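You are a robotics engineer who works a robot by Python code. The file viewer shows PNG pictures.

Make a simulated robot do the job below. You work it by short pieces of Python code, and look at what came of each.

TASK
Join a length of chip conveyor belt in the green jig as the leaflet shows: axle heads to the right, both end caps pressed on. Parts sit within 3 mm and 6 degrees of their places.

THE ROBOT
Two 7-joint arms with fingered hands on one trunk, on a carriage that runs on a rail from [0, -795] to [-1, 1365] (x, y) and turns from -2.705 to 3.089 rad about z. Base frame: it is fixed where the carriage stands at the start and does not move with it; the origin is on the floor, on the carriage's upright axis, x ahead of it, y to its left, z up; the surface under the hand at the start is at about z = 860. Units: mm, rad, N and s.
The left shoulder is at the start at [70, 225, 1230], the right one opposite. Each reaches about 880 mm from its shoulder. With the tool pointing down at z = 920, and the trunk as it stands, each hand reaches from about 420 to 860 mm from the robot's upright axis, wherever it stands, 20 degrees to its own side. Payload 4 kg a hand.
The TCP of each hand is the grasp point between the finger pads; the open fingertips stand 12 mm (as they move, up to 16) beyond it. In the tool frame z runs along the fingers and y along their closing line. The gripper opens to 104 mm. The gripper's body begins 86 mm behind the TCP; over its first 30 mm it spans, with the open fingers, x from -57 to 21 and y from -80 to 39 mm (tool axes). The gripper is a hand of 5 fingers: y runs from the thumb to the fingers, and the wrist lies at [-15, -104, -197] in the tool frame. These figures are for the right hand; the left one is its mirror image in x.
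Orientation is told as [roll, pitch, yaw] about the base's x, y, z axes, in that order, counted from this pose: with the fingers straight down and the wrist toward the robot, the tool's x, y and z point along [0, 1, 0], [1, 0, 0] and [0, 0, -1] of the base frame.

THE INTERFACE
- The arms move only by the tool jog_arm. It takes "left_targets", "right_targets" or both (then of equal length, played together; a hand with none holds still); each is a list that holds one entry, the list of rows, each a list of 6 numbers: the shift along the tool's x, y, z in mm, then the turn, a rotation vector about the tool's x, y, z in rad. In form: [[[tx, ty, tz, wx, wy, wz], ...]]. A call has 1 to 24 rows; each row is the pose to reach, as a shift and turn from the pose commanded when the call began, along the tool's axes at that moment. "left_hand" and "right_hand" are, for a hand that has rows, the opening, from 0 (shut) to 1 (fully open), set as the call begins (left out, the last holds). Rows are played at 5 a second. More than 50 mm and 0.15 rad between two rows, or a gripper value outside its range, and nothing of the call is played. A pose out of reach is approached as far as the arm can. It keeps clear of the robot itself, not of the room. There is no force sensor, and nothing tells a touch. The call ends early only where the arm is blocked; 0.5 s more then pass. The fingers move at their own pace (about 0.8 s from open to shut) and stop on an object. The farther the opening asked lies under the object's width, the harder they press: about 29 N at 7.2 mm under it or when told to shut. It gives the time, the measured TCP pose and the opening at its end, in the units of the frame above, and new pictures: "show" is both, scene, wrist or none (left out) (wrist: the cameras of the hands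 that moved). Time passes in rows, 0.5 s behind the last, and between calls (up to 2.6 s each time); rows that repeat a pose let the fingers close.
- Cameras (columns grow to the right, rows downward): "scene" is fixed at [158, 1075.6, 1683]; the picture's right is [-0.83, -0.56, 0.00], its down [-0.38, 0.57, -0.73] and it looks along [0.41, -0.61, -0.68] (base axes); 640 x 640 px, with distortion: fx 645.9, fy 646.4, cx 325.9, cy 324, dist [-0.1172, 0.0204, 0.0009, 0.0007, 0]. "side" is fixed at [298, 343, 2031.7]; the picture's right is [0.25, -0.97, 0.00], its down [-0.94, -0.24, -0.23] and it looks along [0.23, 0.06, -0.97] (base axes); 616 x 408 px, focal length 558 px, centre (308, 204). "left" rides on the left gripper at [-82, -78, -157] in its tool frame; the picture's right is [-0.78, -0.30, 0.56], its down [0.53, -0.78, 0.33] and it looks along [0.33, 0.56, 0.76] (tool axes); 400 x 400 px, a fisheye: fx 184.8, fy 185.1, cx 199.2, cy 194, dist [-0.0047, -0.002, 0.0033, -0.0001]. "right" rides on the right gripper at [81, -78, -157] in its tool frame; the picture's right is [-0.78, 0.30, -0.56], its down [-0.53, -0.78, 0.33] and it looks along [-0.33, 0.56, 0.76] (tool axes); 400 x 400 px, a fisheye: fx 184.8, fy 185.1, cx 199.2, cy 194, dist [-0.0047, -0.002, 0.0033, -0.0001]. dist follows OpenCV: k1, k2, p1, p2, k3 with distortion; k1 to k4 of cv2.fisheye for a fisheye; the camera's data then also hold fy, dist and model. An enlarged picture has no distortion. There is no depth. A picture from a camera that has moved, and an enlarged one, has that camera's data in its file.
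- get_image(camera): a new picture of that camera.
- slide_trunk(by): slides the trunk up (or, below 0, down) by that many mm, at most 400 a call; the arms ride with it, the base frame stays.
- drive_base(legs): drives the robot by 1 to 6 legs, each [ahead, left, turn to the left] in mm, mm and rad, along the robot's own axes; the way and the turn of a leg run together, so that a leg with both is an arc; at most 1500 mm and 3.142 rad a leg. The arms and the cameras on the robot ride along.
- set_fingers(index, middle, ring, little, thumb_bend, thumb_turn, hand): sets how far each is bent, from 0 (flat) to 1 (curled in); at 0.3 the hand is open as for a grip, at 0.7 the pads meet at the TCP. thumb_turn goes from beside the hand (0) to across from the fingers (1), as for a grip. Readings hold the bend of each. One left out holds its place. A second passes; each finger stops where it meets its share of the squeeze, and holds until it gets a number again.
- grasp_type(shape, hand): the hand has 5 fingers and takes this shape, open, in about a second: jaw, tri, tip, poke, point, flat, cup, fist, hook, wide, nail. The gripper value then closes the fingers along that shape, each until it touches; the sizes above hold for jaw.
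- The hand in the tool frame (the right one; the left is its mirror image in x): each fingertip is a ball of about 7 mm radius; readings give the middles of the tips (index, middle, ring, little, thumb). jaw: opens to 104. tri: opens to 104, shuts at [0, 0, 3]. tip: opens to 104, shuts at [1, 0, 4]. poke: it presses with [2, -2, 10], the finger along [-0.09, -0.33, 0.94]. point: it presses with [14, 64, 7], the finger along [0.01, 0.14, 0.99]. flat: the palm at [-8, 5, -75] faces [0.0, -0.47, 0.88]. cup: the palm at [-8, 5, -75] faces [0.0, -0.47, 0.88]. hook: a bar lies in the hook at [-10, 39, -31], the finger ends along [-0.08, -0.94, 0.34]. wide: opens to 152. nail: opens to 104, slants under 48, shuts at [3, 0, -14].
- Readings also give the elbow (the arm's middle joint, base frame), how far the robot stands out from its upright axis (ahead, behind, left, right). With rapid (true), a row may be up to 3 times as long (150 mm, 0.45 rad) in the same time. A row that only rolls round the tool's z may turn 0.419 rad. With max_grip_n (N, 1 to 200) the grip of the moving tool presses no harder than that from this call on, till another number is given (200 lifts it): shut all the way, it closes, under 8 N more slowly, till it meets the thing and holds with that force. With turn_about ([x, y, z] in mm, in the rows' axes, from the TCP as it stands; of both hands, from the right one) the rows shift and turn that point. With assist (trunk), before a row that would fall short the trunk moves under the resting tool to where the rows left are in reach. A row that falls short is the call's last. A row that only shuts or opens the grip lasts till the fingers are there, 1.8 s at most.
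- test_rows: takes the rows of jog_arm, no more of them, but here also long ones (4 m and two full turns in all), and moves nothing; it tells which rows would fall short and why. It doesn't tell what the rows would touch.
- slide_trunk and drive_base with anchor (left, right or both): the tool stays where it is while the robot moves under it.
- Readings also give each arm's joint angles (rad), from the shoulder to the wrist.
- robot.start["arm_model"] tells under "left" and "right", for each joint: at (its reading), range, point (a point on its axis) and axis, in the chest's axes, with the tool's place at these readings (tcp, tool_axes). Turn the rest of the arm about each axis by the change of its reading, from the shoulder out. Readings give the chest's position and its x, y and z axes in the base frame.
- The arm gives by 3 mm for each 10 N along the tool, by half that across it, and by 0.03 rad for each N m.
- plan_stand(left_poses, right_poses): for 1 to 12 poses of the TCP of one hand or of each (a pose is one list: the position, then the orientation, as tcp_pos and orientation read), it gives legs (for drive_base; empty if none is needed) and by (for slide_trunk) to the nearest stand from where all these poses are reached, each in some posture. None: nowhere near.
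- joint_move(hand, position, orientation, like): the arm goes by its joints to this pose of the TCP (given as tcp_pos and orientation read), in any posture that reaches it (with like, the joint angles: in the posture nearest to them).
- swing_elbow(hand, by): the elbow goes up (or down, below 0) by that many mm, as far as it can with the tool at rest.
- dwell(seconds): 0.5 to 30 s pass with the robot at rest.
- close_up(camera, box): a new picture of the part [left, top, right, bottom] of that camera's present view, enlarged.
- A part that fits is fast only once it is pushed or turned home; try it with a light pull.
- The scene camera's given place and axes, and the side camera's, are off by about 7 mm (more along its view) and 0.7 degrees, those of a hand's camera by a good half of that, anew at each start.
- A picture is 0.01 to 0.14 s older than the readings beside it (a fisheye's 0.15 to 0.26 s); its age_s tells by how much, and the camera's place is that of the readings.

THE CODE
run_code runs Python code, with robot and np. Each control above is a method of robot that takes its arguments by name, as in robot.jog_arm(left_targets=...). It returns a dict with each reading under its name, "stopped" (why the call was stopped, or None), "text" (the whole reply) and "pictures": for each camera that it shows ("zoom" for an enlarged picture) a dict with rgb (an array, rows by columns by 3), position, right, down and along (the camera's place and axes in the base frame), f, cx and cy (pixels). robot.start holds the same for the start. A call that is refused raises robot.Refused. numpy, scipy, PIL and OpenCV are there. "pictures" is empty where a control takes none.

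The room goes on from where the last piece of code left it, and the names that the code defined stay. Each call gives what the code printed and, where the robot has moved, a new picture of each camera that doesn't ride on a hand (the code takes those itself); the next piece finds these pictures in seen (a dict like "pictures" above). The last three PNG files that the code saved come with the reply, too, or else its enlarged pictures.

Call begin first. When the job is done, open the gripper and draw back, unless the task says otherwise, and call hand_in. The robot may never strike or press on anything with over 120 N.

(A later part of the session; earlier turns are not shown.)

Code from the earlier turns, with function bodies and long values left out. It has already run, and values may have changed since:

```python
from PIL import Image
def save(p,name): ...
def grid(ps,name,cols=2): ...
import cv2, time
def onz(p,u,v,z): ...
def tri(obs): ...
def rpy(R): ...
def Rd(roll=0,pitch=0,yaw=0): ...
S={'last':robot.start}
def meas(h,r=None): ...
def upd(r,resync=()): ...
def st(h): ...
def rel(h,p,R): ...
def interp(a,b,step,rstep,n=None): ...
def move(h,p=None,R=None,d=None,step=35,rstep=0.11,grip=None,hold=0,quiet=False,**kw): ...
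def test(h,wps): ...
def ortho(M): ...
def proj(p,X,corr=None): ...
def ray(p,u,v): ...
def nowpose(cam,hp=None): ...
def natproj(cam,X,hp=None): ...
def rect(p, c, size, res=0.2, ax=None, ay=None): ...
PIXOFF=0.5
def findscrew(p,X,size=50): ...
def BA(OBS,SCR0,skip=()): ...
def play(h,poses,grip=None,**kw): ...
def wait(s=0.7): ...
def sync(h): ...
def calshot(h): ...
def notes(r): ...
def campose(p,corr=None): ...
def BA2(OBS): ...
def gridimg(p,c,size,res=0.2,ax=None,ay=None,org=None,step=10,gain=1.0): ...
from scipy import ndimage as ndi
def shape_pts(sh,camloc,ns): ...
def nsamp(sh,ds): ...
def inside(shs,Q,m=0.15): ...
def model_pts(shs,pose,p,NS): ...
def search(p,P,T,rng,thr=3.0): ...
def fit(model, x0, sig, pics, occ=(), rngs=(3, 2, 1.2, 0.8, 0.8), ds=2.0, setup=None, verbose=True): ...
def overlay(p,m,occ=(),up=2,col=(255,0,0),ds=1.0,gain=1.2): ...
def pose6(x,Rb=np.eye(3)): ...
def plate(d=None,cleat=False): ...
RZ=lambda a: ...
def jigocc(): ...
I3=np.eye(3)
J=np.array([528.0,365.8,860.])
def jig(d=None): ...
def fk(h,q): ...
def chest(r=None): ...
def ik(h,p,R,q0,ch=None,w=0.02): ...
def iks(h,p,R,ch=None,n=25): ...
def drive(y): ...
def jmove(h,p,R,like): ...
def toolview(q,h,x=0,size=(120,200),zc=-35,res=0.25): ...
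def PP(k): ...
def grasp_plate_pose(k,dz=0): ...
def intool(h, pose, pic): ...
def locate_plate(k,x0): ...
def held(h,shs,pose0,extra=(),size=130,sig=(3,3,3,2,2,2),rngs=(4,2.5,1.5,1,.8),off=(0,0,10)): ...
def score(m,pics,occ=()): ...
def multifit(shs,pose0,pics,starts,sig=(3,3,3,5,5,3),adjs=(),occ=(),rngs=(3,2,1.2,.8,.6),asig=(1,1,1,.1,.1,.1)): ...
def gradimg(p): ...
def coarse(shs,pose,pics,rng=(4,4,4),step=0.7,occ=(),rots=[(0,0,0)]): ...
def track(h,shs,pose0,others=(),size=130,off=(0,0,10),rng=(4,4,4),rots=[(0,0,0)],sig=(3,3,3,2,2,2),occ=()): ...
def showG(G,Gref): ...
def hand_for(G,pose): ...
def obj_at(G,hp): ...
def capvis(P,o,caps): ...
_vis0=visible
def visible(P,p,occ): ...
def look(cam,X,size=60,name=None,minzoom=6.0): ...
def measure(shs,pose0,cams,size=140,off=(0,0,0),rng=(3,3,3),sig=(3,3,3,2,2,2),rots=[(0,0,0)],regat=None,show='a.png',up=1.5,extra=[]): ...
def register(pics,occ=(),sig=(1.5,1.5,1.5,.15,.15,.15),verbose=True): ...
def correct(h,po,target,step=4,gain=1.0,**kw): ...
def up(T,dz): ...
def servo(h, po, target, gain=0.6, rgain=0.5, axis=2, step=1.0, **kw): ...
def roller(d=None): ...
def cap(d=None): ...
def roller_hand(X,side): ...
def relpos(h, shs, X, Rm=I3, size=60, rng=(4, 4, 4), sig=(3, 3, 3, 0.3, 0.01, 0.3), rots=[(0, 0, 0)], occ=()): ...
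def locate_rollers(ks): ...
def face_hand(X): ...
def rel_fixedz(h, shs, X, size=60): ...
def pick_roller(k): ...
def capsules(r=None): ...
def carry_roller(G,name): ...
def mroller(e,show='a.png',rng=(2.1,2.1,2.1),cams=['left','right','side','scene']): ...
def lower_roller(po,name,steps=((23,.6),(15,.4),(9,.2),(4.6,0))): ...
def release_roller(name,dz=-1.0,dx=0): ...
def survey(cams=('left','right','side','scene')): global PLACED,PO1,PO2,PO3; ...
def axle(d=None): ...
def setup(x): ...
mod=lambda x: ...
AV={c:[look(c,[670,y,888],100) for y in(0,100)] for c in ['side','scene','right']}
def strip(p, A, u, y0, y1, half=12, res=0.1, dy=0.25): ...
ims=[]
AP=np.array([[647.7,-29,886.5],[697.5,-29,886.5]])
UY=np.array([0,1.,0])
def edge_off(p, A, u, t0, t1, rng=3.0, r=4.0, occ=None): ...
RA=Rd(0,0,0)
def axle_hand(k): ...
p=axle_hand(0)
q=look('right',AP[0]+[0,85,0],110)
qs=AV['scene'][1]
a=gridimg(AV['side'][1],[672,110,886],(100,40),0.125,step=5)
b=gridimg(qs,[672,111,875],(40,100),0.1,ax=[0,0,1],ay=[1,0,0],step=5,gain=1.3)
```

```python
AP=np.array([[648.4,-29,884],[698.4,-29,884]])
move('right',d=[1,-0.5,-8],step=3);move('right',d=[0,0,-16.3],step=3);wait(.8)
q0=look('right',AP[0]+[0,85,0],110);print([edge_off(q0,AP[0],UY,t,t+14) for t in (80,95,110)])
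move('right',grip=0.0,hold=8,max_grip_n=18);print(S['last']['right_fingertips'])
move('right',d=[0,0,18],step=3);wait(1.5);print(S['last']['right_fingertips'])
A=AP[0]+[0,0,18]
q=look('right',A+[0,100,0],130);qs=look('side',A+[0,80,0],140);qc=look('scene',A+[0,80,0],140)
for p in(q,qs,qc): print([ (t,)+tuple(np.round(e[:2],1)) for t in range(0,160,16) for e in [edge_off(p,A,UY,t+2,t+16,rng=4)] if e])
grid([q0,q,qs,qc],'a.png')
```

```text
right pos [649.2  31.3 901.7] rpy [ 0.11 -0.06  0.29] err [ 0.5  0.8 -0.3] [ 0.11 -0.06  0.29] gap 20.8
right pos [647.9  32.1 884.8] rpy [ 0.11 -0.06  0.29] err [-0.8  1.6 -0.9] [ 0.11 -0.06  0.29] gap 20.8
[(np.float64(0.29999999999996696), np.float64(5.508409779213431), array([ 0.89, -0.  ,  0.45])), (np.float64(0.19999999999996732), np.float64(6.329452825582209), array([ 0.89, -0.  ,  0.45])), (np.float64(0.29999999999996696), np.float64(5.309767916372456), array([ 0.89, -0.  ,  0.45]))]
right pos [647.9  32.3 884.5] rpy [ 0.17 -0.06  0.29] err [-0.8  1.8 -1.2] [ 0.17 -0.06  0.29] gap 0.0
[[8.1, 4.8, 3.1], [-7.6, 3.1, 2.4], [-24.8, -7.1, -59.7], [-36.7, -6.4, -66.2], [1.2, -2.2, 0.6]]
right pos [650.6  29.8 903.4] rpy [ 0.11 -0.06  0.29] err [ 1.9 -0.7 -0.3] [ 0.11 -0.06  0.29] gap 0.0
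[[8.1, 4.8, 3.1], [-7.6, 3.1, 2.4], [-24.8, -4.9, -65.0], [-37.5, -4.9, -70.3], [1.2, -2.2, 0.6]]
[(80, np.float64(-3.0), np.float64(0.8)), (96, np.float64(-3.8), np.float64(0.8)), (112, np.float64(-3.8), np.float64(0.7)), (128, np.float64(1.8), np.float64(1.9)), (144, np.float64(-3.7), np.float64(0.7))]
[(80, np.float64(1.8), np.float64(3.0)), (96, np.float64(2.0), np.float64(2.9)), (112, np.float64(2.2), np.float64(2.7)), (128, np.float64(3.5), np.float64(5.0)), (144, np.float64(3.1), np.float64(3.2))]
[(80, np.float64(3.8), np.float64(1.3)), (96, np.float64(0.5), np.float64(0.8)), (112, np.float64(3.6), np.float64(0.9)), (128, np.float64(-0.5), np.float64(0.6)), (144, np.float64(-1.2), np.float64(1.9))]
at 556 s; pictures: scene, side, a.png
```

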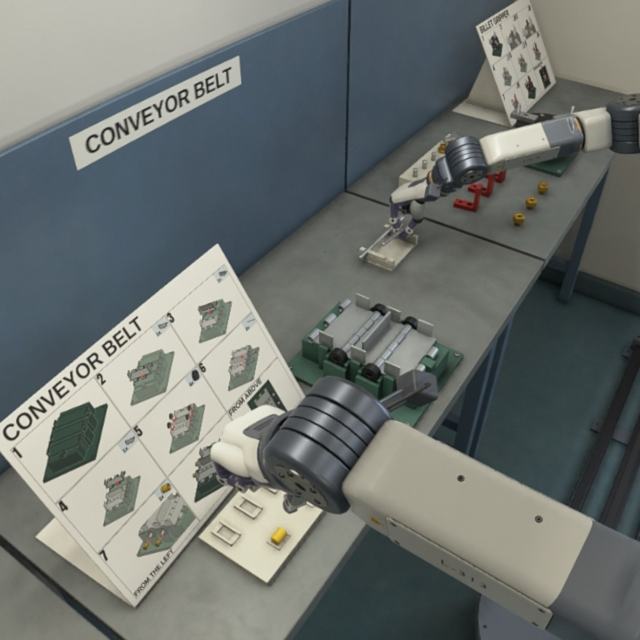

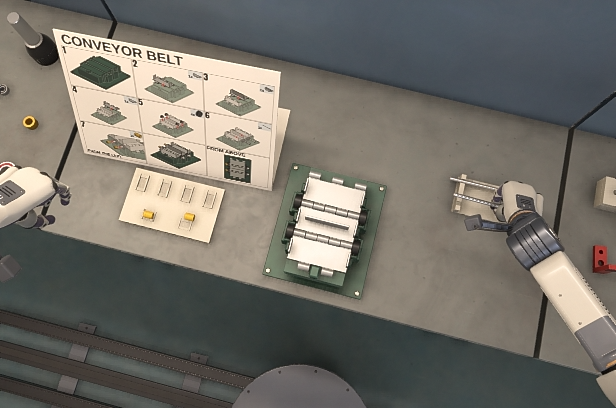

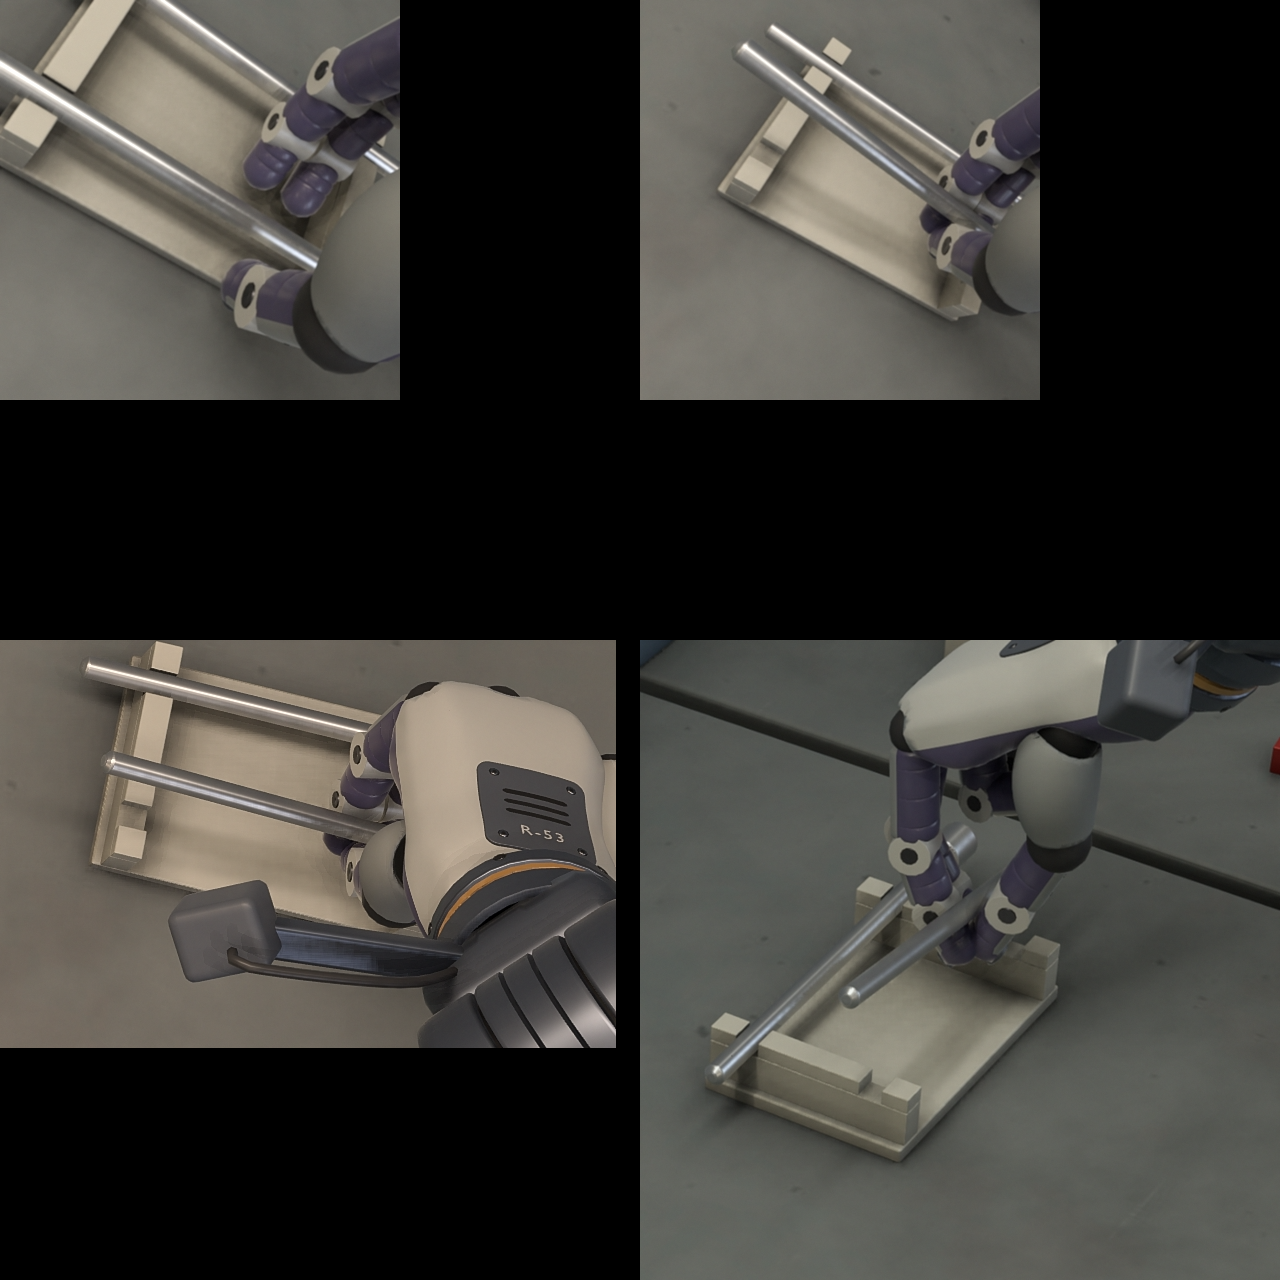

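```python
print(tri([(qs,106,123),(qc,210,358),(q,100,48)]))
p,R=meas('right')
z1=look('scene',p+[0,30,10],60);z2=look('right',p+[0,20,10],60);z3=look('side',p+[0,0,10],60)
grid([z1,cv2.resize(z2['rgb'],(640,640)),z3],'a.png',3)
```

```text
(array([649.65, 130.92, 933.95]), [0.25, 0.69, 0.92])
at 556 s; pictures: a.png
```

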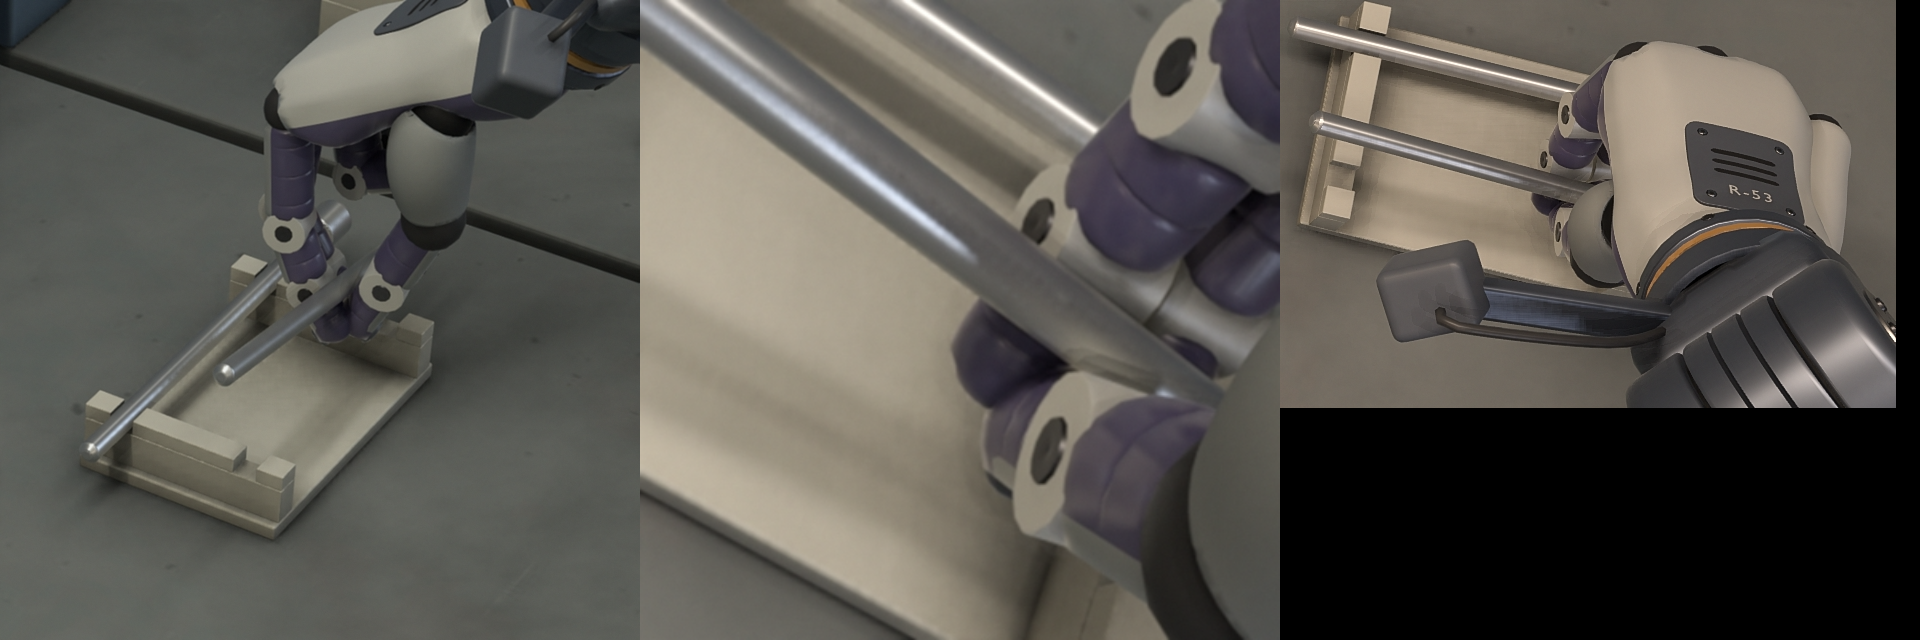

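```python
move('right',d=[-0.8,2,0],R=Rd(-7,0,0),step=1,rstep=0.02);wait(.8)
move('right',d=[0,0,-15],step=2);wait(.8)
p,R=meas('right');A=AP[0]+[0,0,14]
q=look('right',A+[0,100,0],130);qs=look('side',A+[0,80,0],140);qc=look('scene',A+[0,80,0],140)
grid([q,qs,qc],'a.png',3)
```

```text
right pos [647.7  32.1 903.1] rpy [-6.99  0.11  0.17] err [-0.2 -0.4 -0.6] [0.01 0.11 0.17] gap 0.0
right pos [647.7  33.8 889.2] rpy [-6.99  0.11  0.29] err [-0.2  1.3  0.5] [0.01 0.11 0.29] gap 0.0
at 561 s; pictures: scene, side, a.png
```

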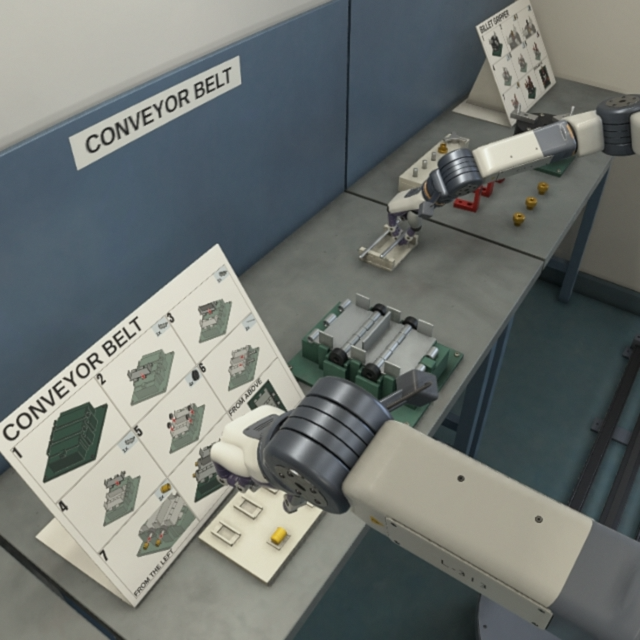

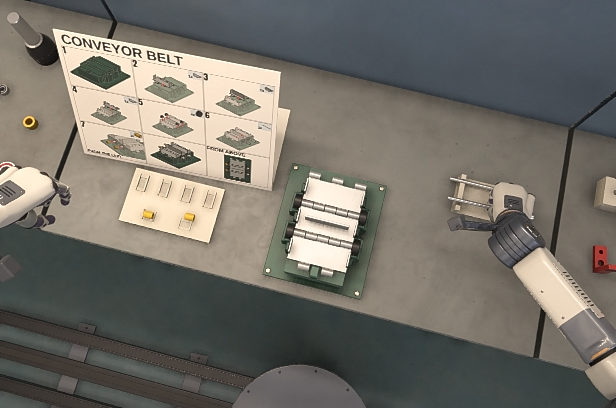

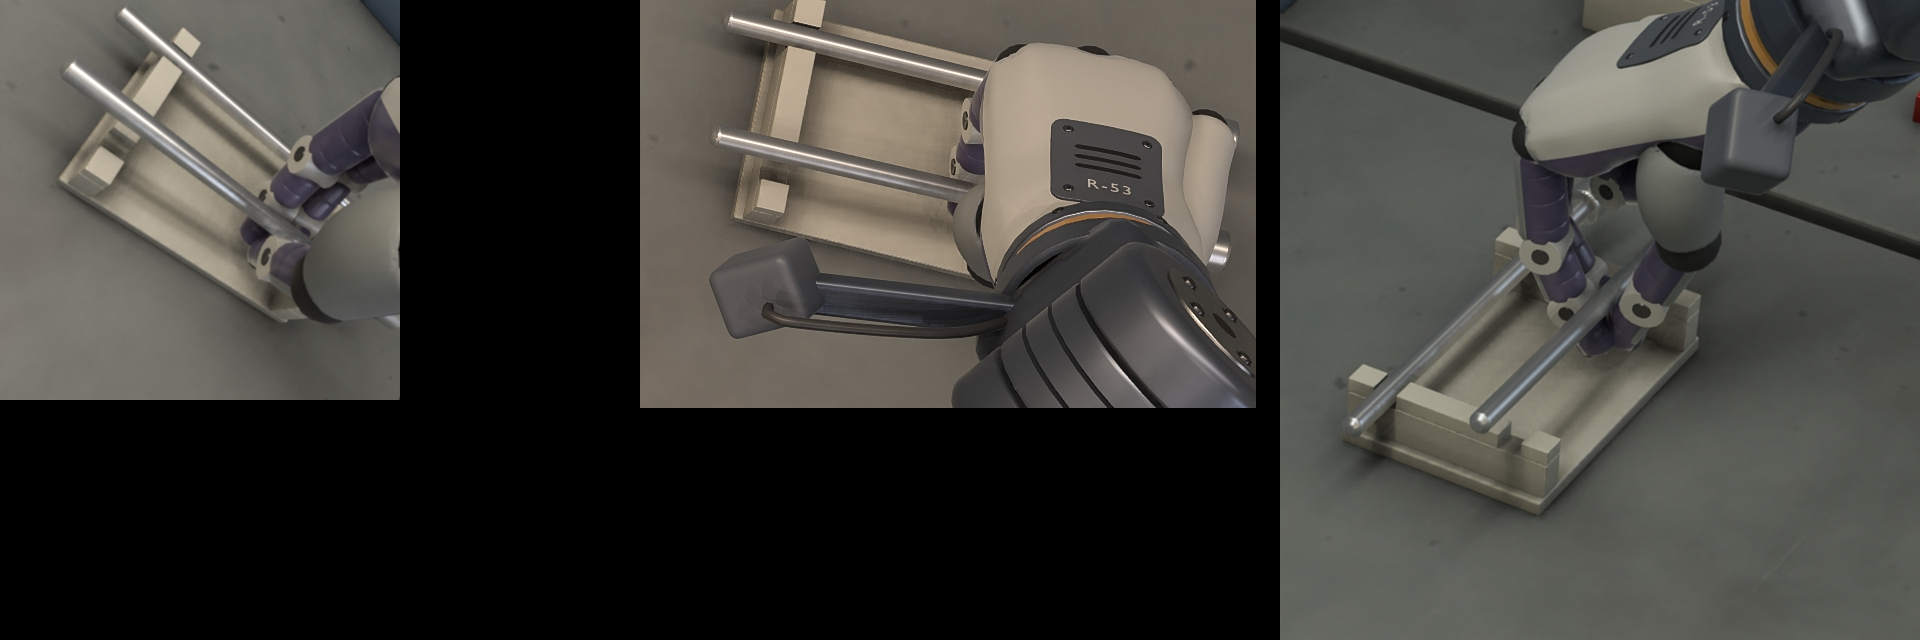

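```python
T,e=tri([(qs,76,135),(qc,200,421),(q,70,69)]);print(T,e)
A=np.array([648.4,-29,901]);u=(T-A)/np.linalg.norm(T-A)
for p in(q,qs,qc): print([ (t,)+tuple(np.round(e[:2],1).tolist()) for t in range(80,160,16) for e in [edge_off(p,A,u,t+2,t+16,rng=3)] if e])
move('right',d=[0,0,-10],step=1.5);wait(.8)
A=AP[0]+[0,0,5]
q=look('right',A+[0,100,0],130);qs=look('side',A+[0,80,0],140);qc=look('scene',A+[0,80,0],140)
grid([q,qs,qc],'a.png',3)
```

```text
[648.75 135.15 907.18] [0.19, 0.47, 0.51]
[(80, 1.9, 4.4), (96, 1.6, 7.3), (112, 1.4, 7.5), (128, -1.4, 7.2), (144, 0.8, 3.5)]
[(80, 1.8, 7.8), (96, 1.4, 8.4), (112, 0.9, 8.4), (128, -2.3, 5.3), (144, 0.1, 5.4)]
[(80, 0.3, 5.0), (96, -0.0, 3.6), (112, -0.3, 6.3), (128, -0.5, 7.1), (144, -0.8, 7.7)]
right pos [648.8  31.8 878.2] rpy [-6.88  0.11  0.17] err [ 0.9 -0.7 -0.5] [0.12 0.11 0.17] gap 0.0
at 563 s; pictures: scene, side, a.png
```

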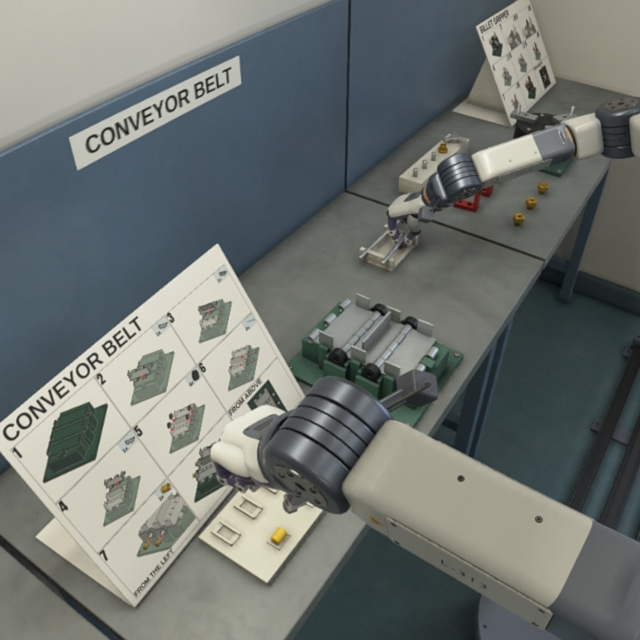

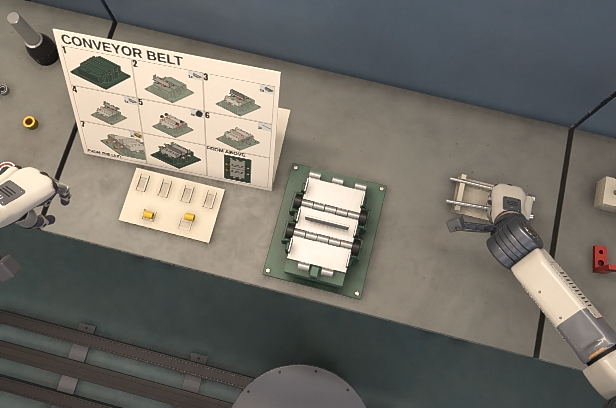

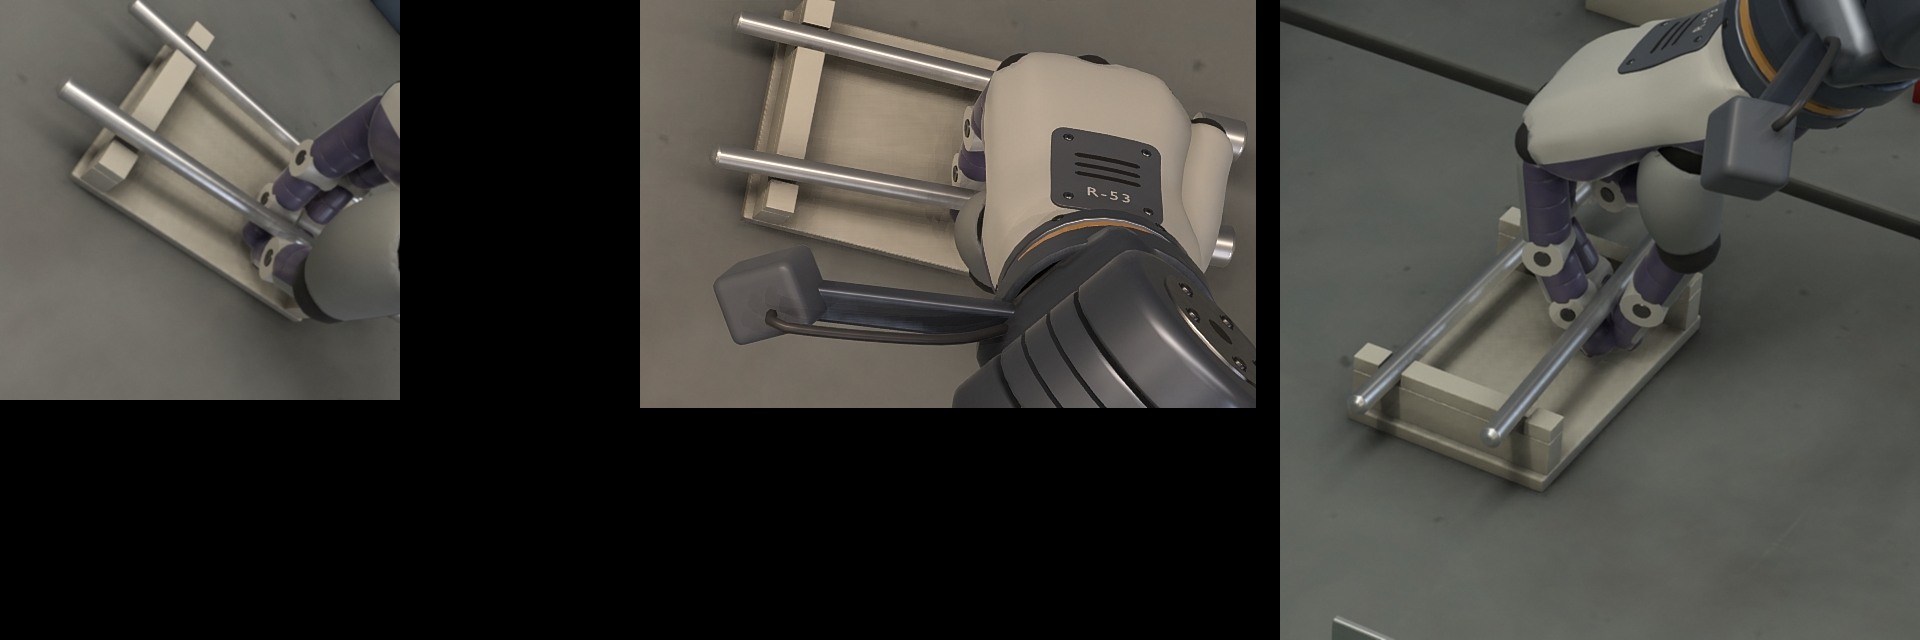

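```python
T,e=tri([(qs,74,156),(qc,211,436),(q,64,87)]);print(T,e)
print('head',onz(qs,588,246,895),onz(qs,600,137,884))
for p in(q,qs,qc): print([ (t,)+tuple(np.round(e[:2],1).tolist()) for t in range(80,160,16) for e in [edge_off(p,AP[0],UY,t+2,t+16,rng=7)] if e])
z1=look('scene',AP[0]+[0,20,0],60);z2=look('right',AP[0]+[0,10,5],60);z3=look('side',AP[0]+[0,10,5],60)
grid([z1,cv2.resize(z2['rgb'],(640,640)),z3],'a.png',3)
```

```text
[644.66 134.86 892.38] [0.35, 0.25, 0.46]
head [656.83 -43.41 895.  ] [700.41 -45.11 884.  ]
[(80, 4.9, 5.4), (96, 4.1, 6.5), (112, 3.3, 6.5), (128, 0.3, 7.1), (144, 0.9, 3.8)]
[(80, 4.1, 5.2), (96, 3.2, 6.3), (112, 2.4, 5.5), (128, 1.2, 7.2), (144, 4.1, 3.7)]
[(80, 5.7, 4.6), (96, 3.8, 5.1), (112, 3.0, 6.5), (128, 1.9, 5.9), (144, -4.3, 3.2)]
at 563 s; pictures: a.png
```

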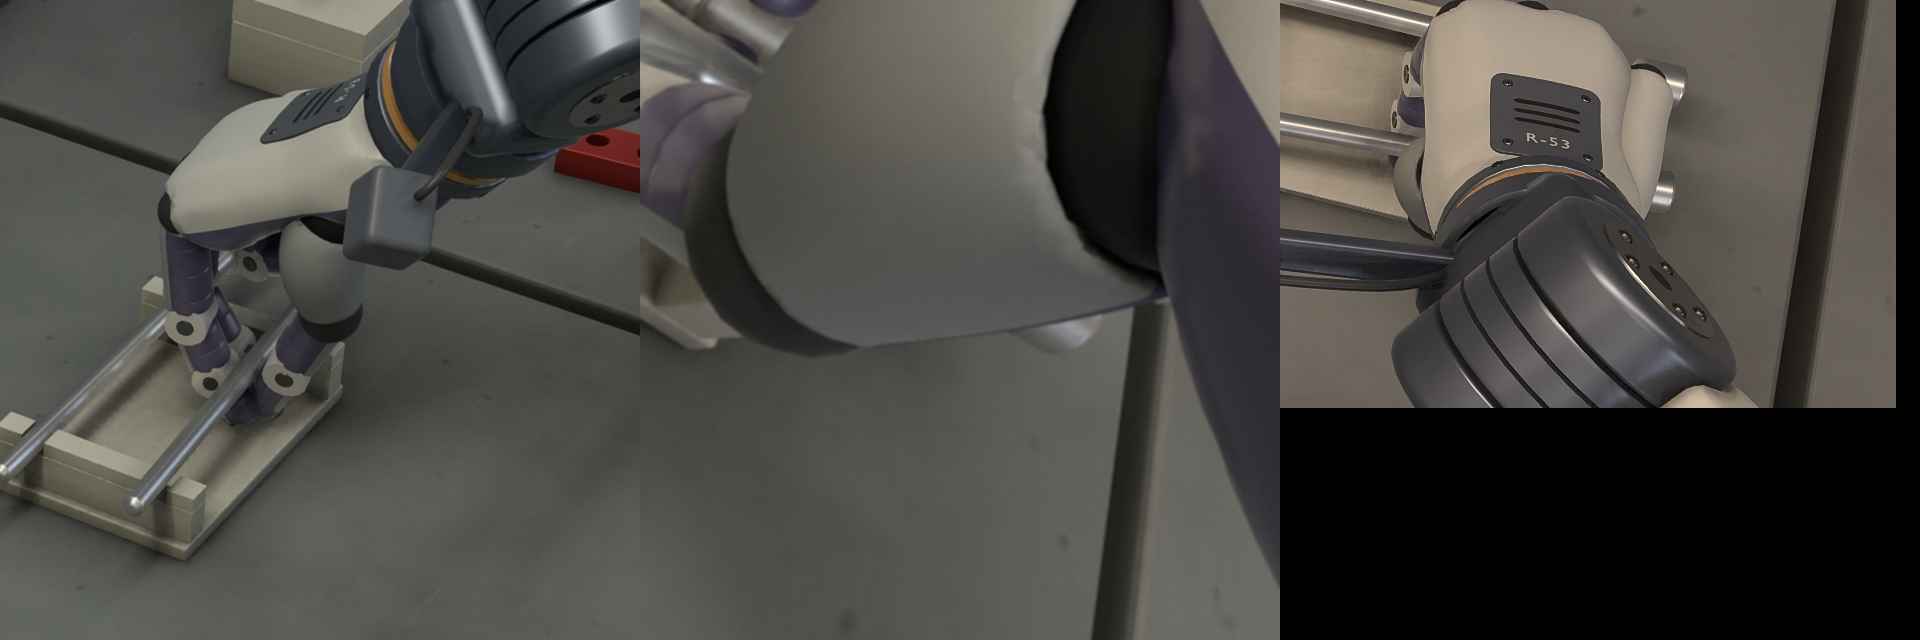

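```python
move('right',d=[0,0,1.5],step=1,quiet=True)
move('right',d=[-2,0,0],R=Rd(-7,0,-3),step=.5,rstep=0.01);wait(.5)
move('right',d=[0,0,-2],step=.7);wait(.8)
q=look('right',A+[0,100,0],130);qs=look('side',A+[0,80,0],140);qc=look('scene',A+[0,80,0],140)
for p in(q,qs,qc): print([ (t,)+tuple(np.round(e[:2],1).tolist()) for t in range(80,160,16) for e in [edge_off(p,AP[0]+[0,0,7],UY,t+2,t+16,rng=5)] if e])
grid([q,qs,qc],'a.png',3)
```

```text
right pos [646.4  32.3 880.4] rpy [-6.93  0.06 -2.81] err [ 0.5 -0.2  0.2] [0.07 0.05 0.19] gap 0.0
right pos [645.8  33.  877.5] rpy [-6.93  0.06 -2.81] err [-0.1  0.5 -0.7] [0.07 0.05 0.19] gap 0.0
[(80, 1.2, 4.4), (96, 1.0, 7.2), (112, 0.9, 7.3), (128, -1.9, 7.7), (144, 0.6, 3.5)]
[(80, 1.2, 5.3), (96, 0.9, 6.8), (112, 0.8, 5.5), (128, -2.1, 7.9), (144, 4.5, 3.6)]
[(80, 5.0, 5.5), (96, 0.3, 4.5), (112, -0.0, 6.9), (128, -0.0, 7.2), (144, -0.1, 6.0)]
at 568 s; pictures: scene, side, a.png
```

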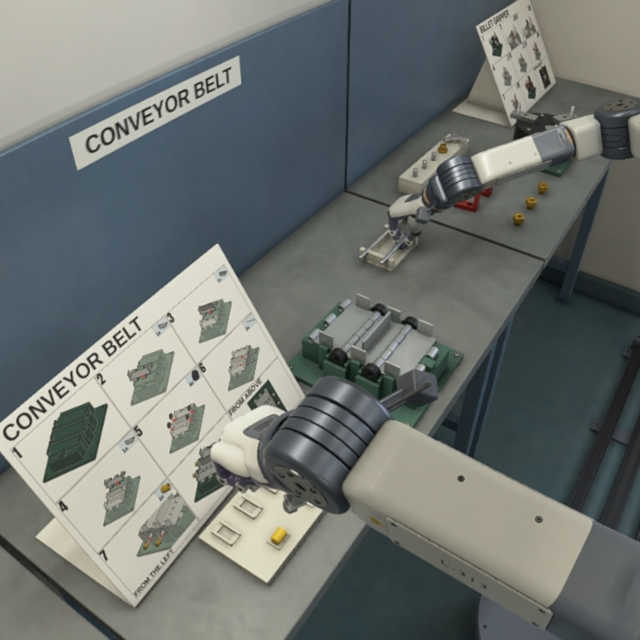

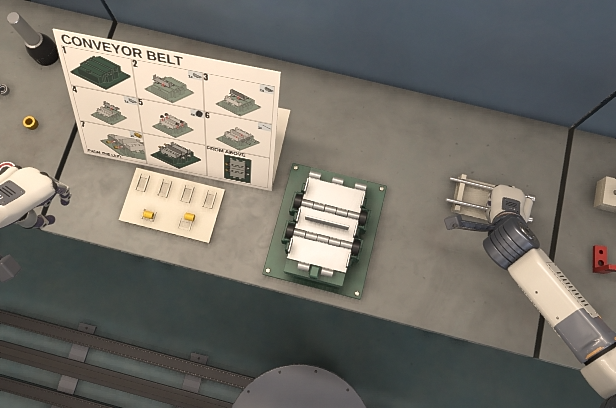

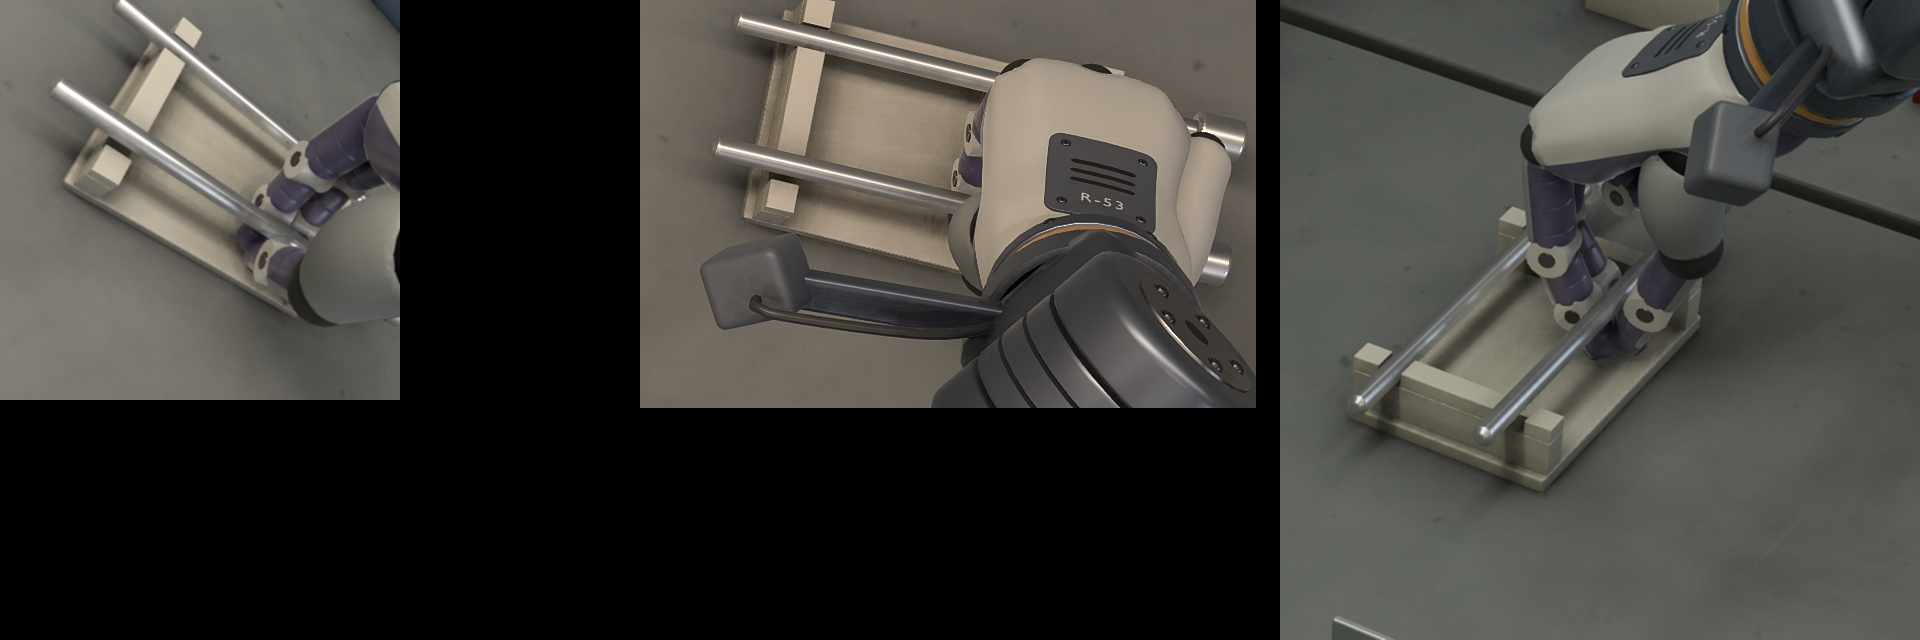

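```python
move('right',d=[-0.9,0,0],step=.5,quiet=True);wait(.5)
for g in [0.04,0.08,0.12,0.16,0.22]:
    move('right',grip=g,hold=3,quiet=True)
move('right',[648.4,33,884+3.7],RA,step=1.5,rstep=0.02);wait(1)
q=look('right',AP[0]+[0,85,0],110);qs=look('side',AP[0]+[0,80,0],140);qc=look('scene',AP[0]+[0,70,0],60)
for p in(q,qs,qc): print([ (t,)+tuple(np.round(e[:2],1).tolist()) for t in range(80,160,16) for e in [edge_off(p,AP[0],UY,t+2,t+16,rng=3)] if e])
def balls(p,h,im,up=1,r=7):
    hp,R=meas(h)
    for t in S['last'][h+'_fingertips']:
        X=hp+R@np.array(t);o,Rc=campose(p);uv=proj(p,X)*up-.5;rad=r*p['f']/((X-o)@Rc[:,2])*up
        cv2.circle(im,(int(uv[0]*8),int(uv[1]*8)),int(rad*8),(0,255,0),1,cv2.LINE_AA,3)
    return im
m=[(axle(),(AP[0],I3))]
grid([balls(p,'right',overlay(p,m,up=u,ds=3),u) for p,u in((q,2),(qc,1.25))],'a.png',2);print(S['last']['right_fingertips'])
```

```text
right pos [649.3  33.4 888.1] rpy [-0.11  0.11  0.11] err [0.9 0.4 0.4] [-0.11  0.11  0.11] gap 20.8
[(80, 0.8, 5.4), (96, 0.7, 6.3), (112, -2.9, 5.0), (128, 1.5, 8.5)]
[(80, -0.2, 7.5), (96, -0.2, 7.2), (112, -0.2, 7.3), (128, -0.0, 7.7), (144, -2.8, 3.5)]
[(80, -0.6, 5.5), (96, -0.7, 6.6), (112, -0.7, 7.2), (128, 0.5, 7.7), (144, -0.6, 4.0)]
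[[9.0, 19.1, 4.1], [-7.6, 18.0, 4.7], [-25.5, -7.4, -56.1], [-35.9, -7.3, -62.1], [0.2, -18.3, 3.2]]
at 579 s; pictures: scene, side, a.png
```

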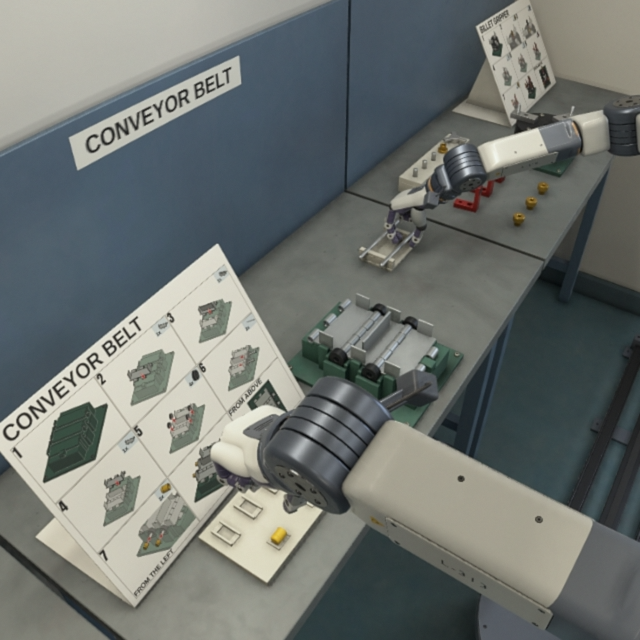

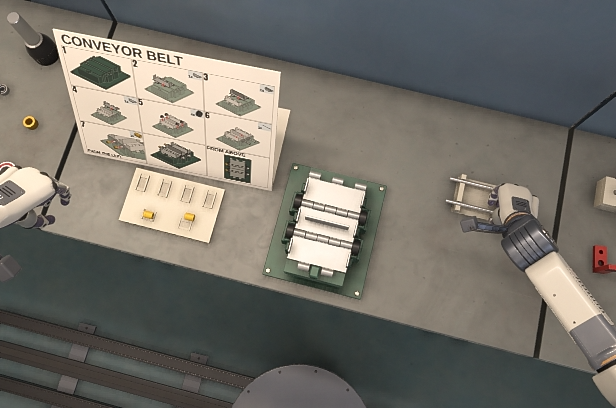

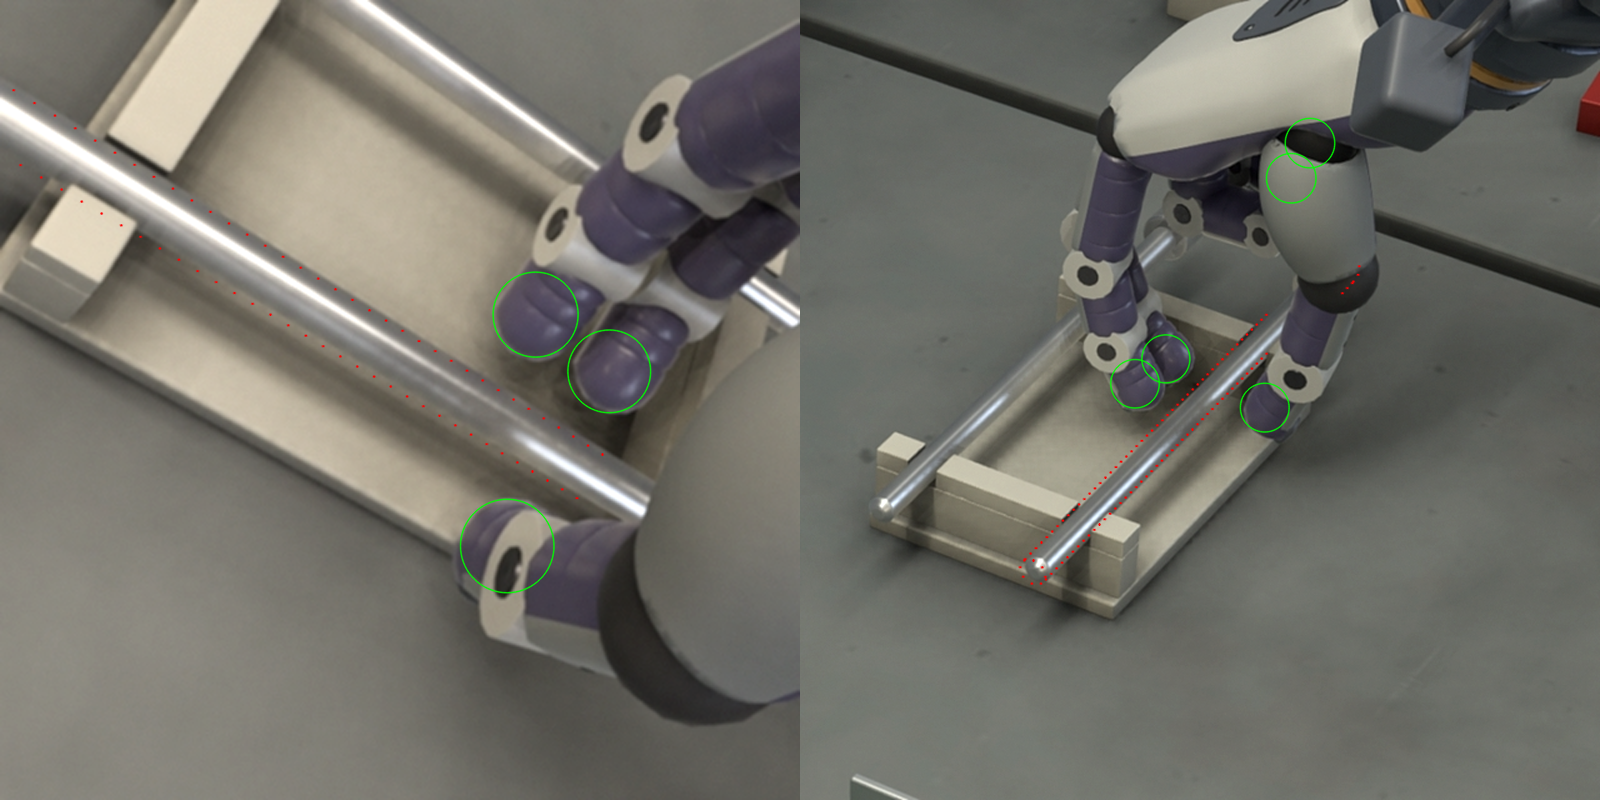

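```python
move('right',d=[0,-1.5,0],step=1,quiet=True)
move('right',grip=0.12,hold=3,quiet=True)
move('right',grip=0.02,hold=10,max_grip_n=6);wait(1);print(S['last']['right_fingertips'])
def axshot(A,u=UY,rng=3):
    q=look('right',A+u*85,110);qs=look('side',A+u*80,140);qc=look('scene',A+u*70,60)
    for p in(q,qs,qc): print(p['cam'],[ (t,)+tuple(np.round(e[:2],1).tolist()) for t in range(80,160,16) for e in [edge_off(p,A,u,t+2,t+16,rng=rng)] if e])
    grid([cv2.resize(q['rgb'],(640,640),interpolation=cv2.INTER_CUBIC),qs,qc],'a.png',3);return q,qs,qc
_=axshot(AP[0])
```

```text
right pos [648.3  32.1 887.9] rpy [-0.11  0.11  0.11] err [-0.1  0.6  0.2] [-0.11  0.11  0.11] gap 7.2
[[7.9, 8.6, 4.4], [-8.9, 8.8, 4.3], [-25.4, -6.5, -64.8], [-35.2, -5.5, -70.6], [0.1, -9.8, 2.8]]
right [(80, 0.2, 5.7), (96, 0.2, 6.5), (112, -2.5, 4.5), (128, 0.6, 7.6)]
side [(80, 0.4, 7.3), (96, 0.4, 7.4), (112, 0.5, 7.3), (128, 0.8, 7.6), (144, -2.5, 3.4)]
scene [(80, -0.0, 4.7), (96, -0.1, 6.3), (112, 0.1, 7.4), (128, 0.6, 7.8), (144, 0.2, 4.5)]
at 586 s; pictures: scene, side, a.png
```

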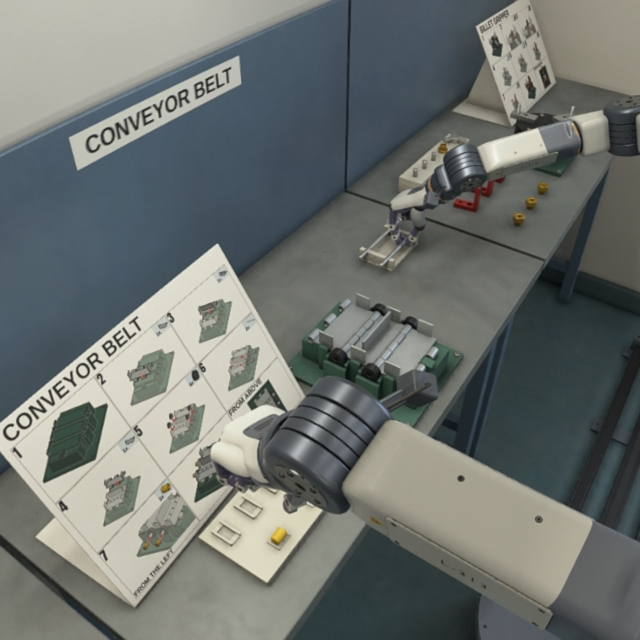

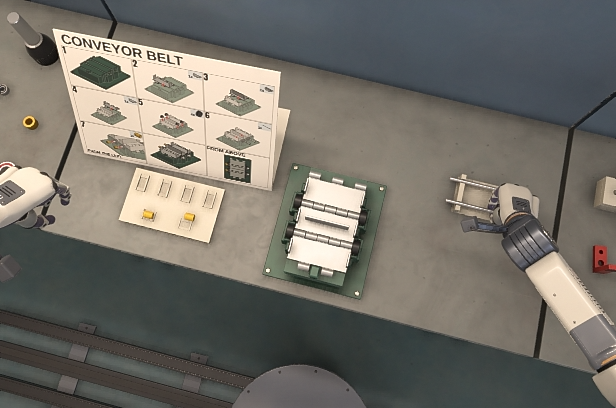

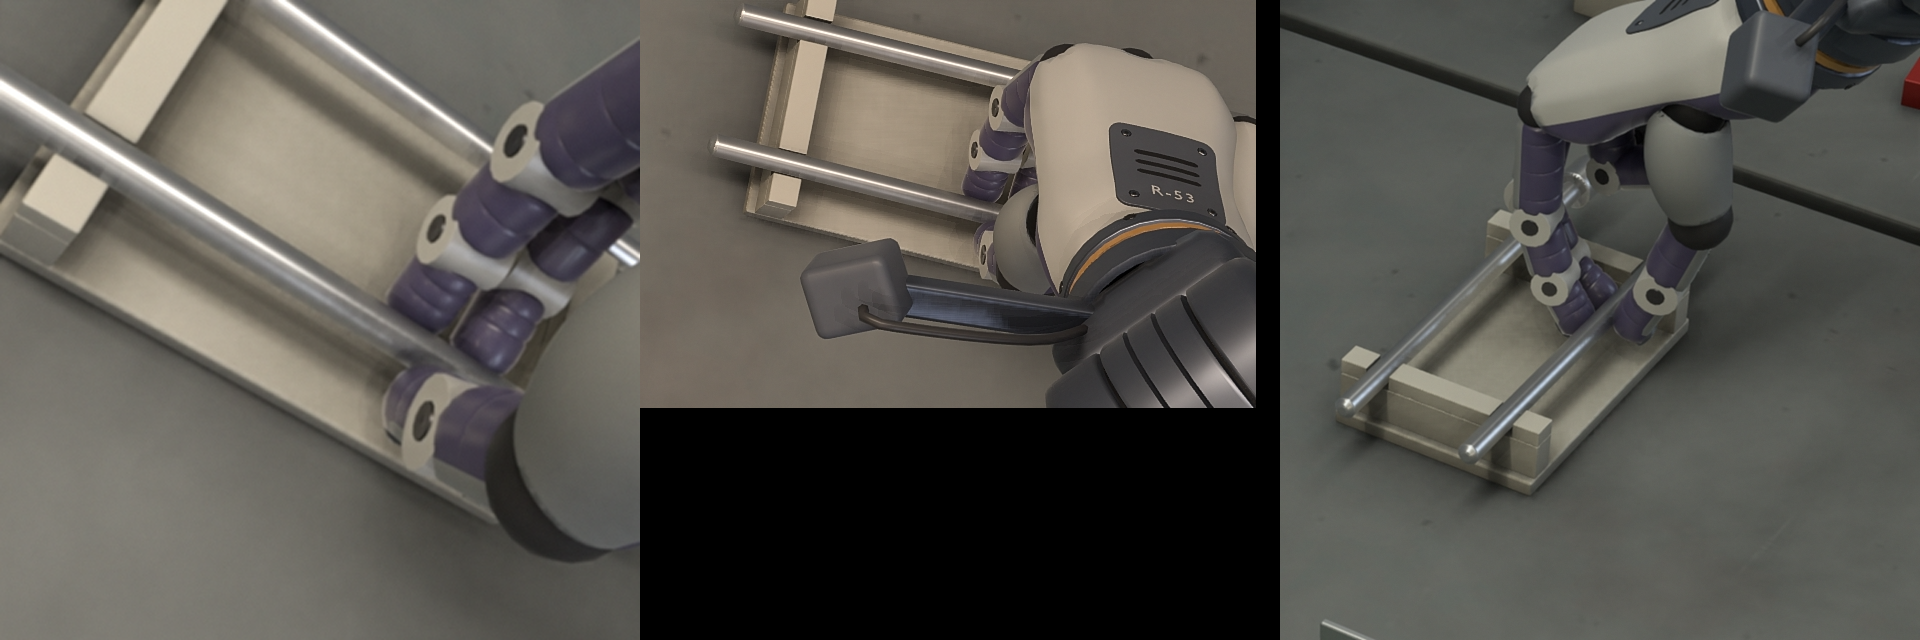

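```python
move('right',d=[0,0,10],step=2);wait(3);print(S['last']['right_fingertips'])
q,qs,qc=axshot(AP[0]+[0,0,10],rng=4)
```

```text
right pos [649.4  32.8 897.6] rpy [-0.11  0.11  0.11] err [ 1.   1.3 -0.1] [-0.11  0.11  0.11] gap 7.1
[[9.1, 9.0, 3.9], [-9.5, 9.4, 3.7], [-25.4, -6.5, -64.8], [-35.2, -5.5, -70.6], [-0.3, -10.7, 2.1]]
right [(80, 2.7, 7.6), (96, 2.9, 8.1), (112, 3.1, 7.6), (128, 3.2, 7.6)]
side [(80, 1.2, 7.4), (96, 1.4, 8.0), (112, 1.6, 7.3), (128, 1.8, 7.5), (144, -1.7, 3.0)]
scene [(80, 0.5, 3.5), (96, 0.7, 6.1), (112, 0.9, 7.3), (128, 1.2, 7.6), (144, 1.4, 6.3)]
at 590 s; pictures: scene, side, a.png
```

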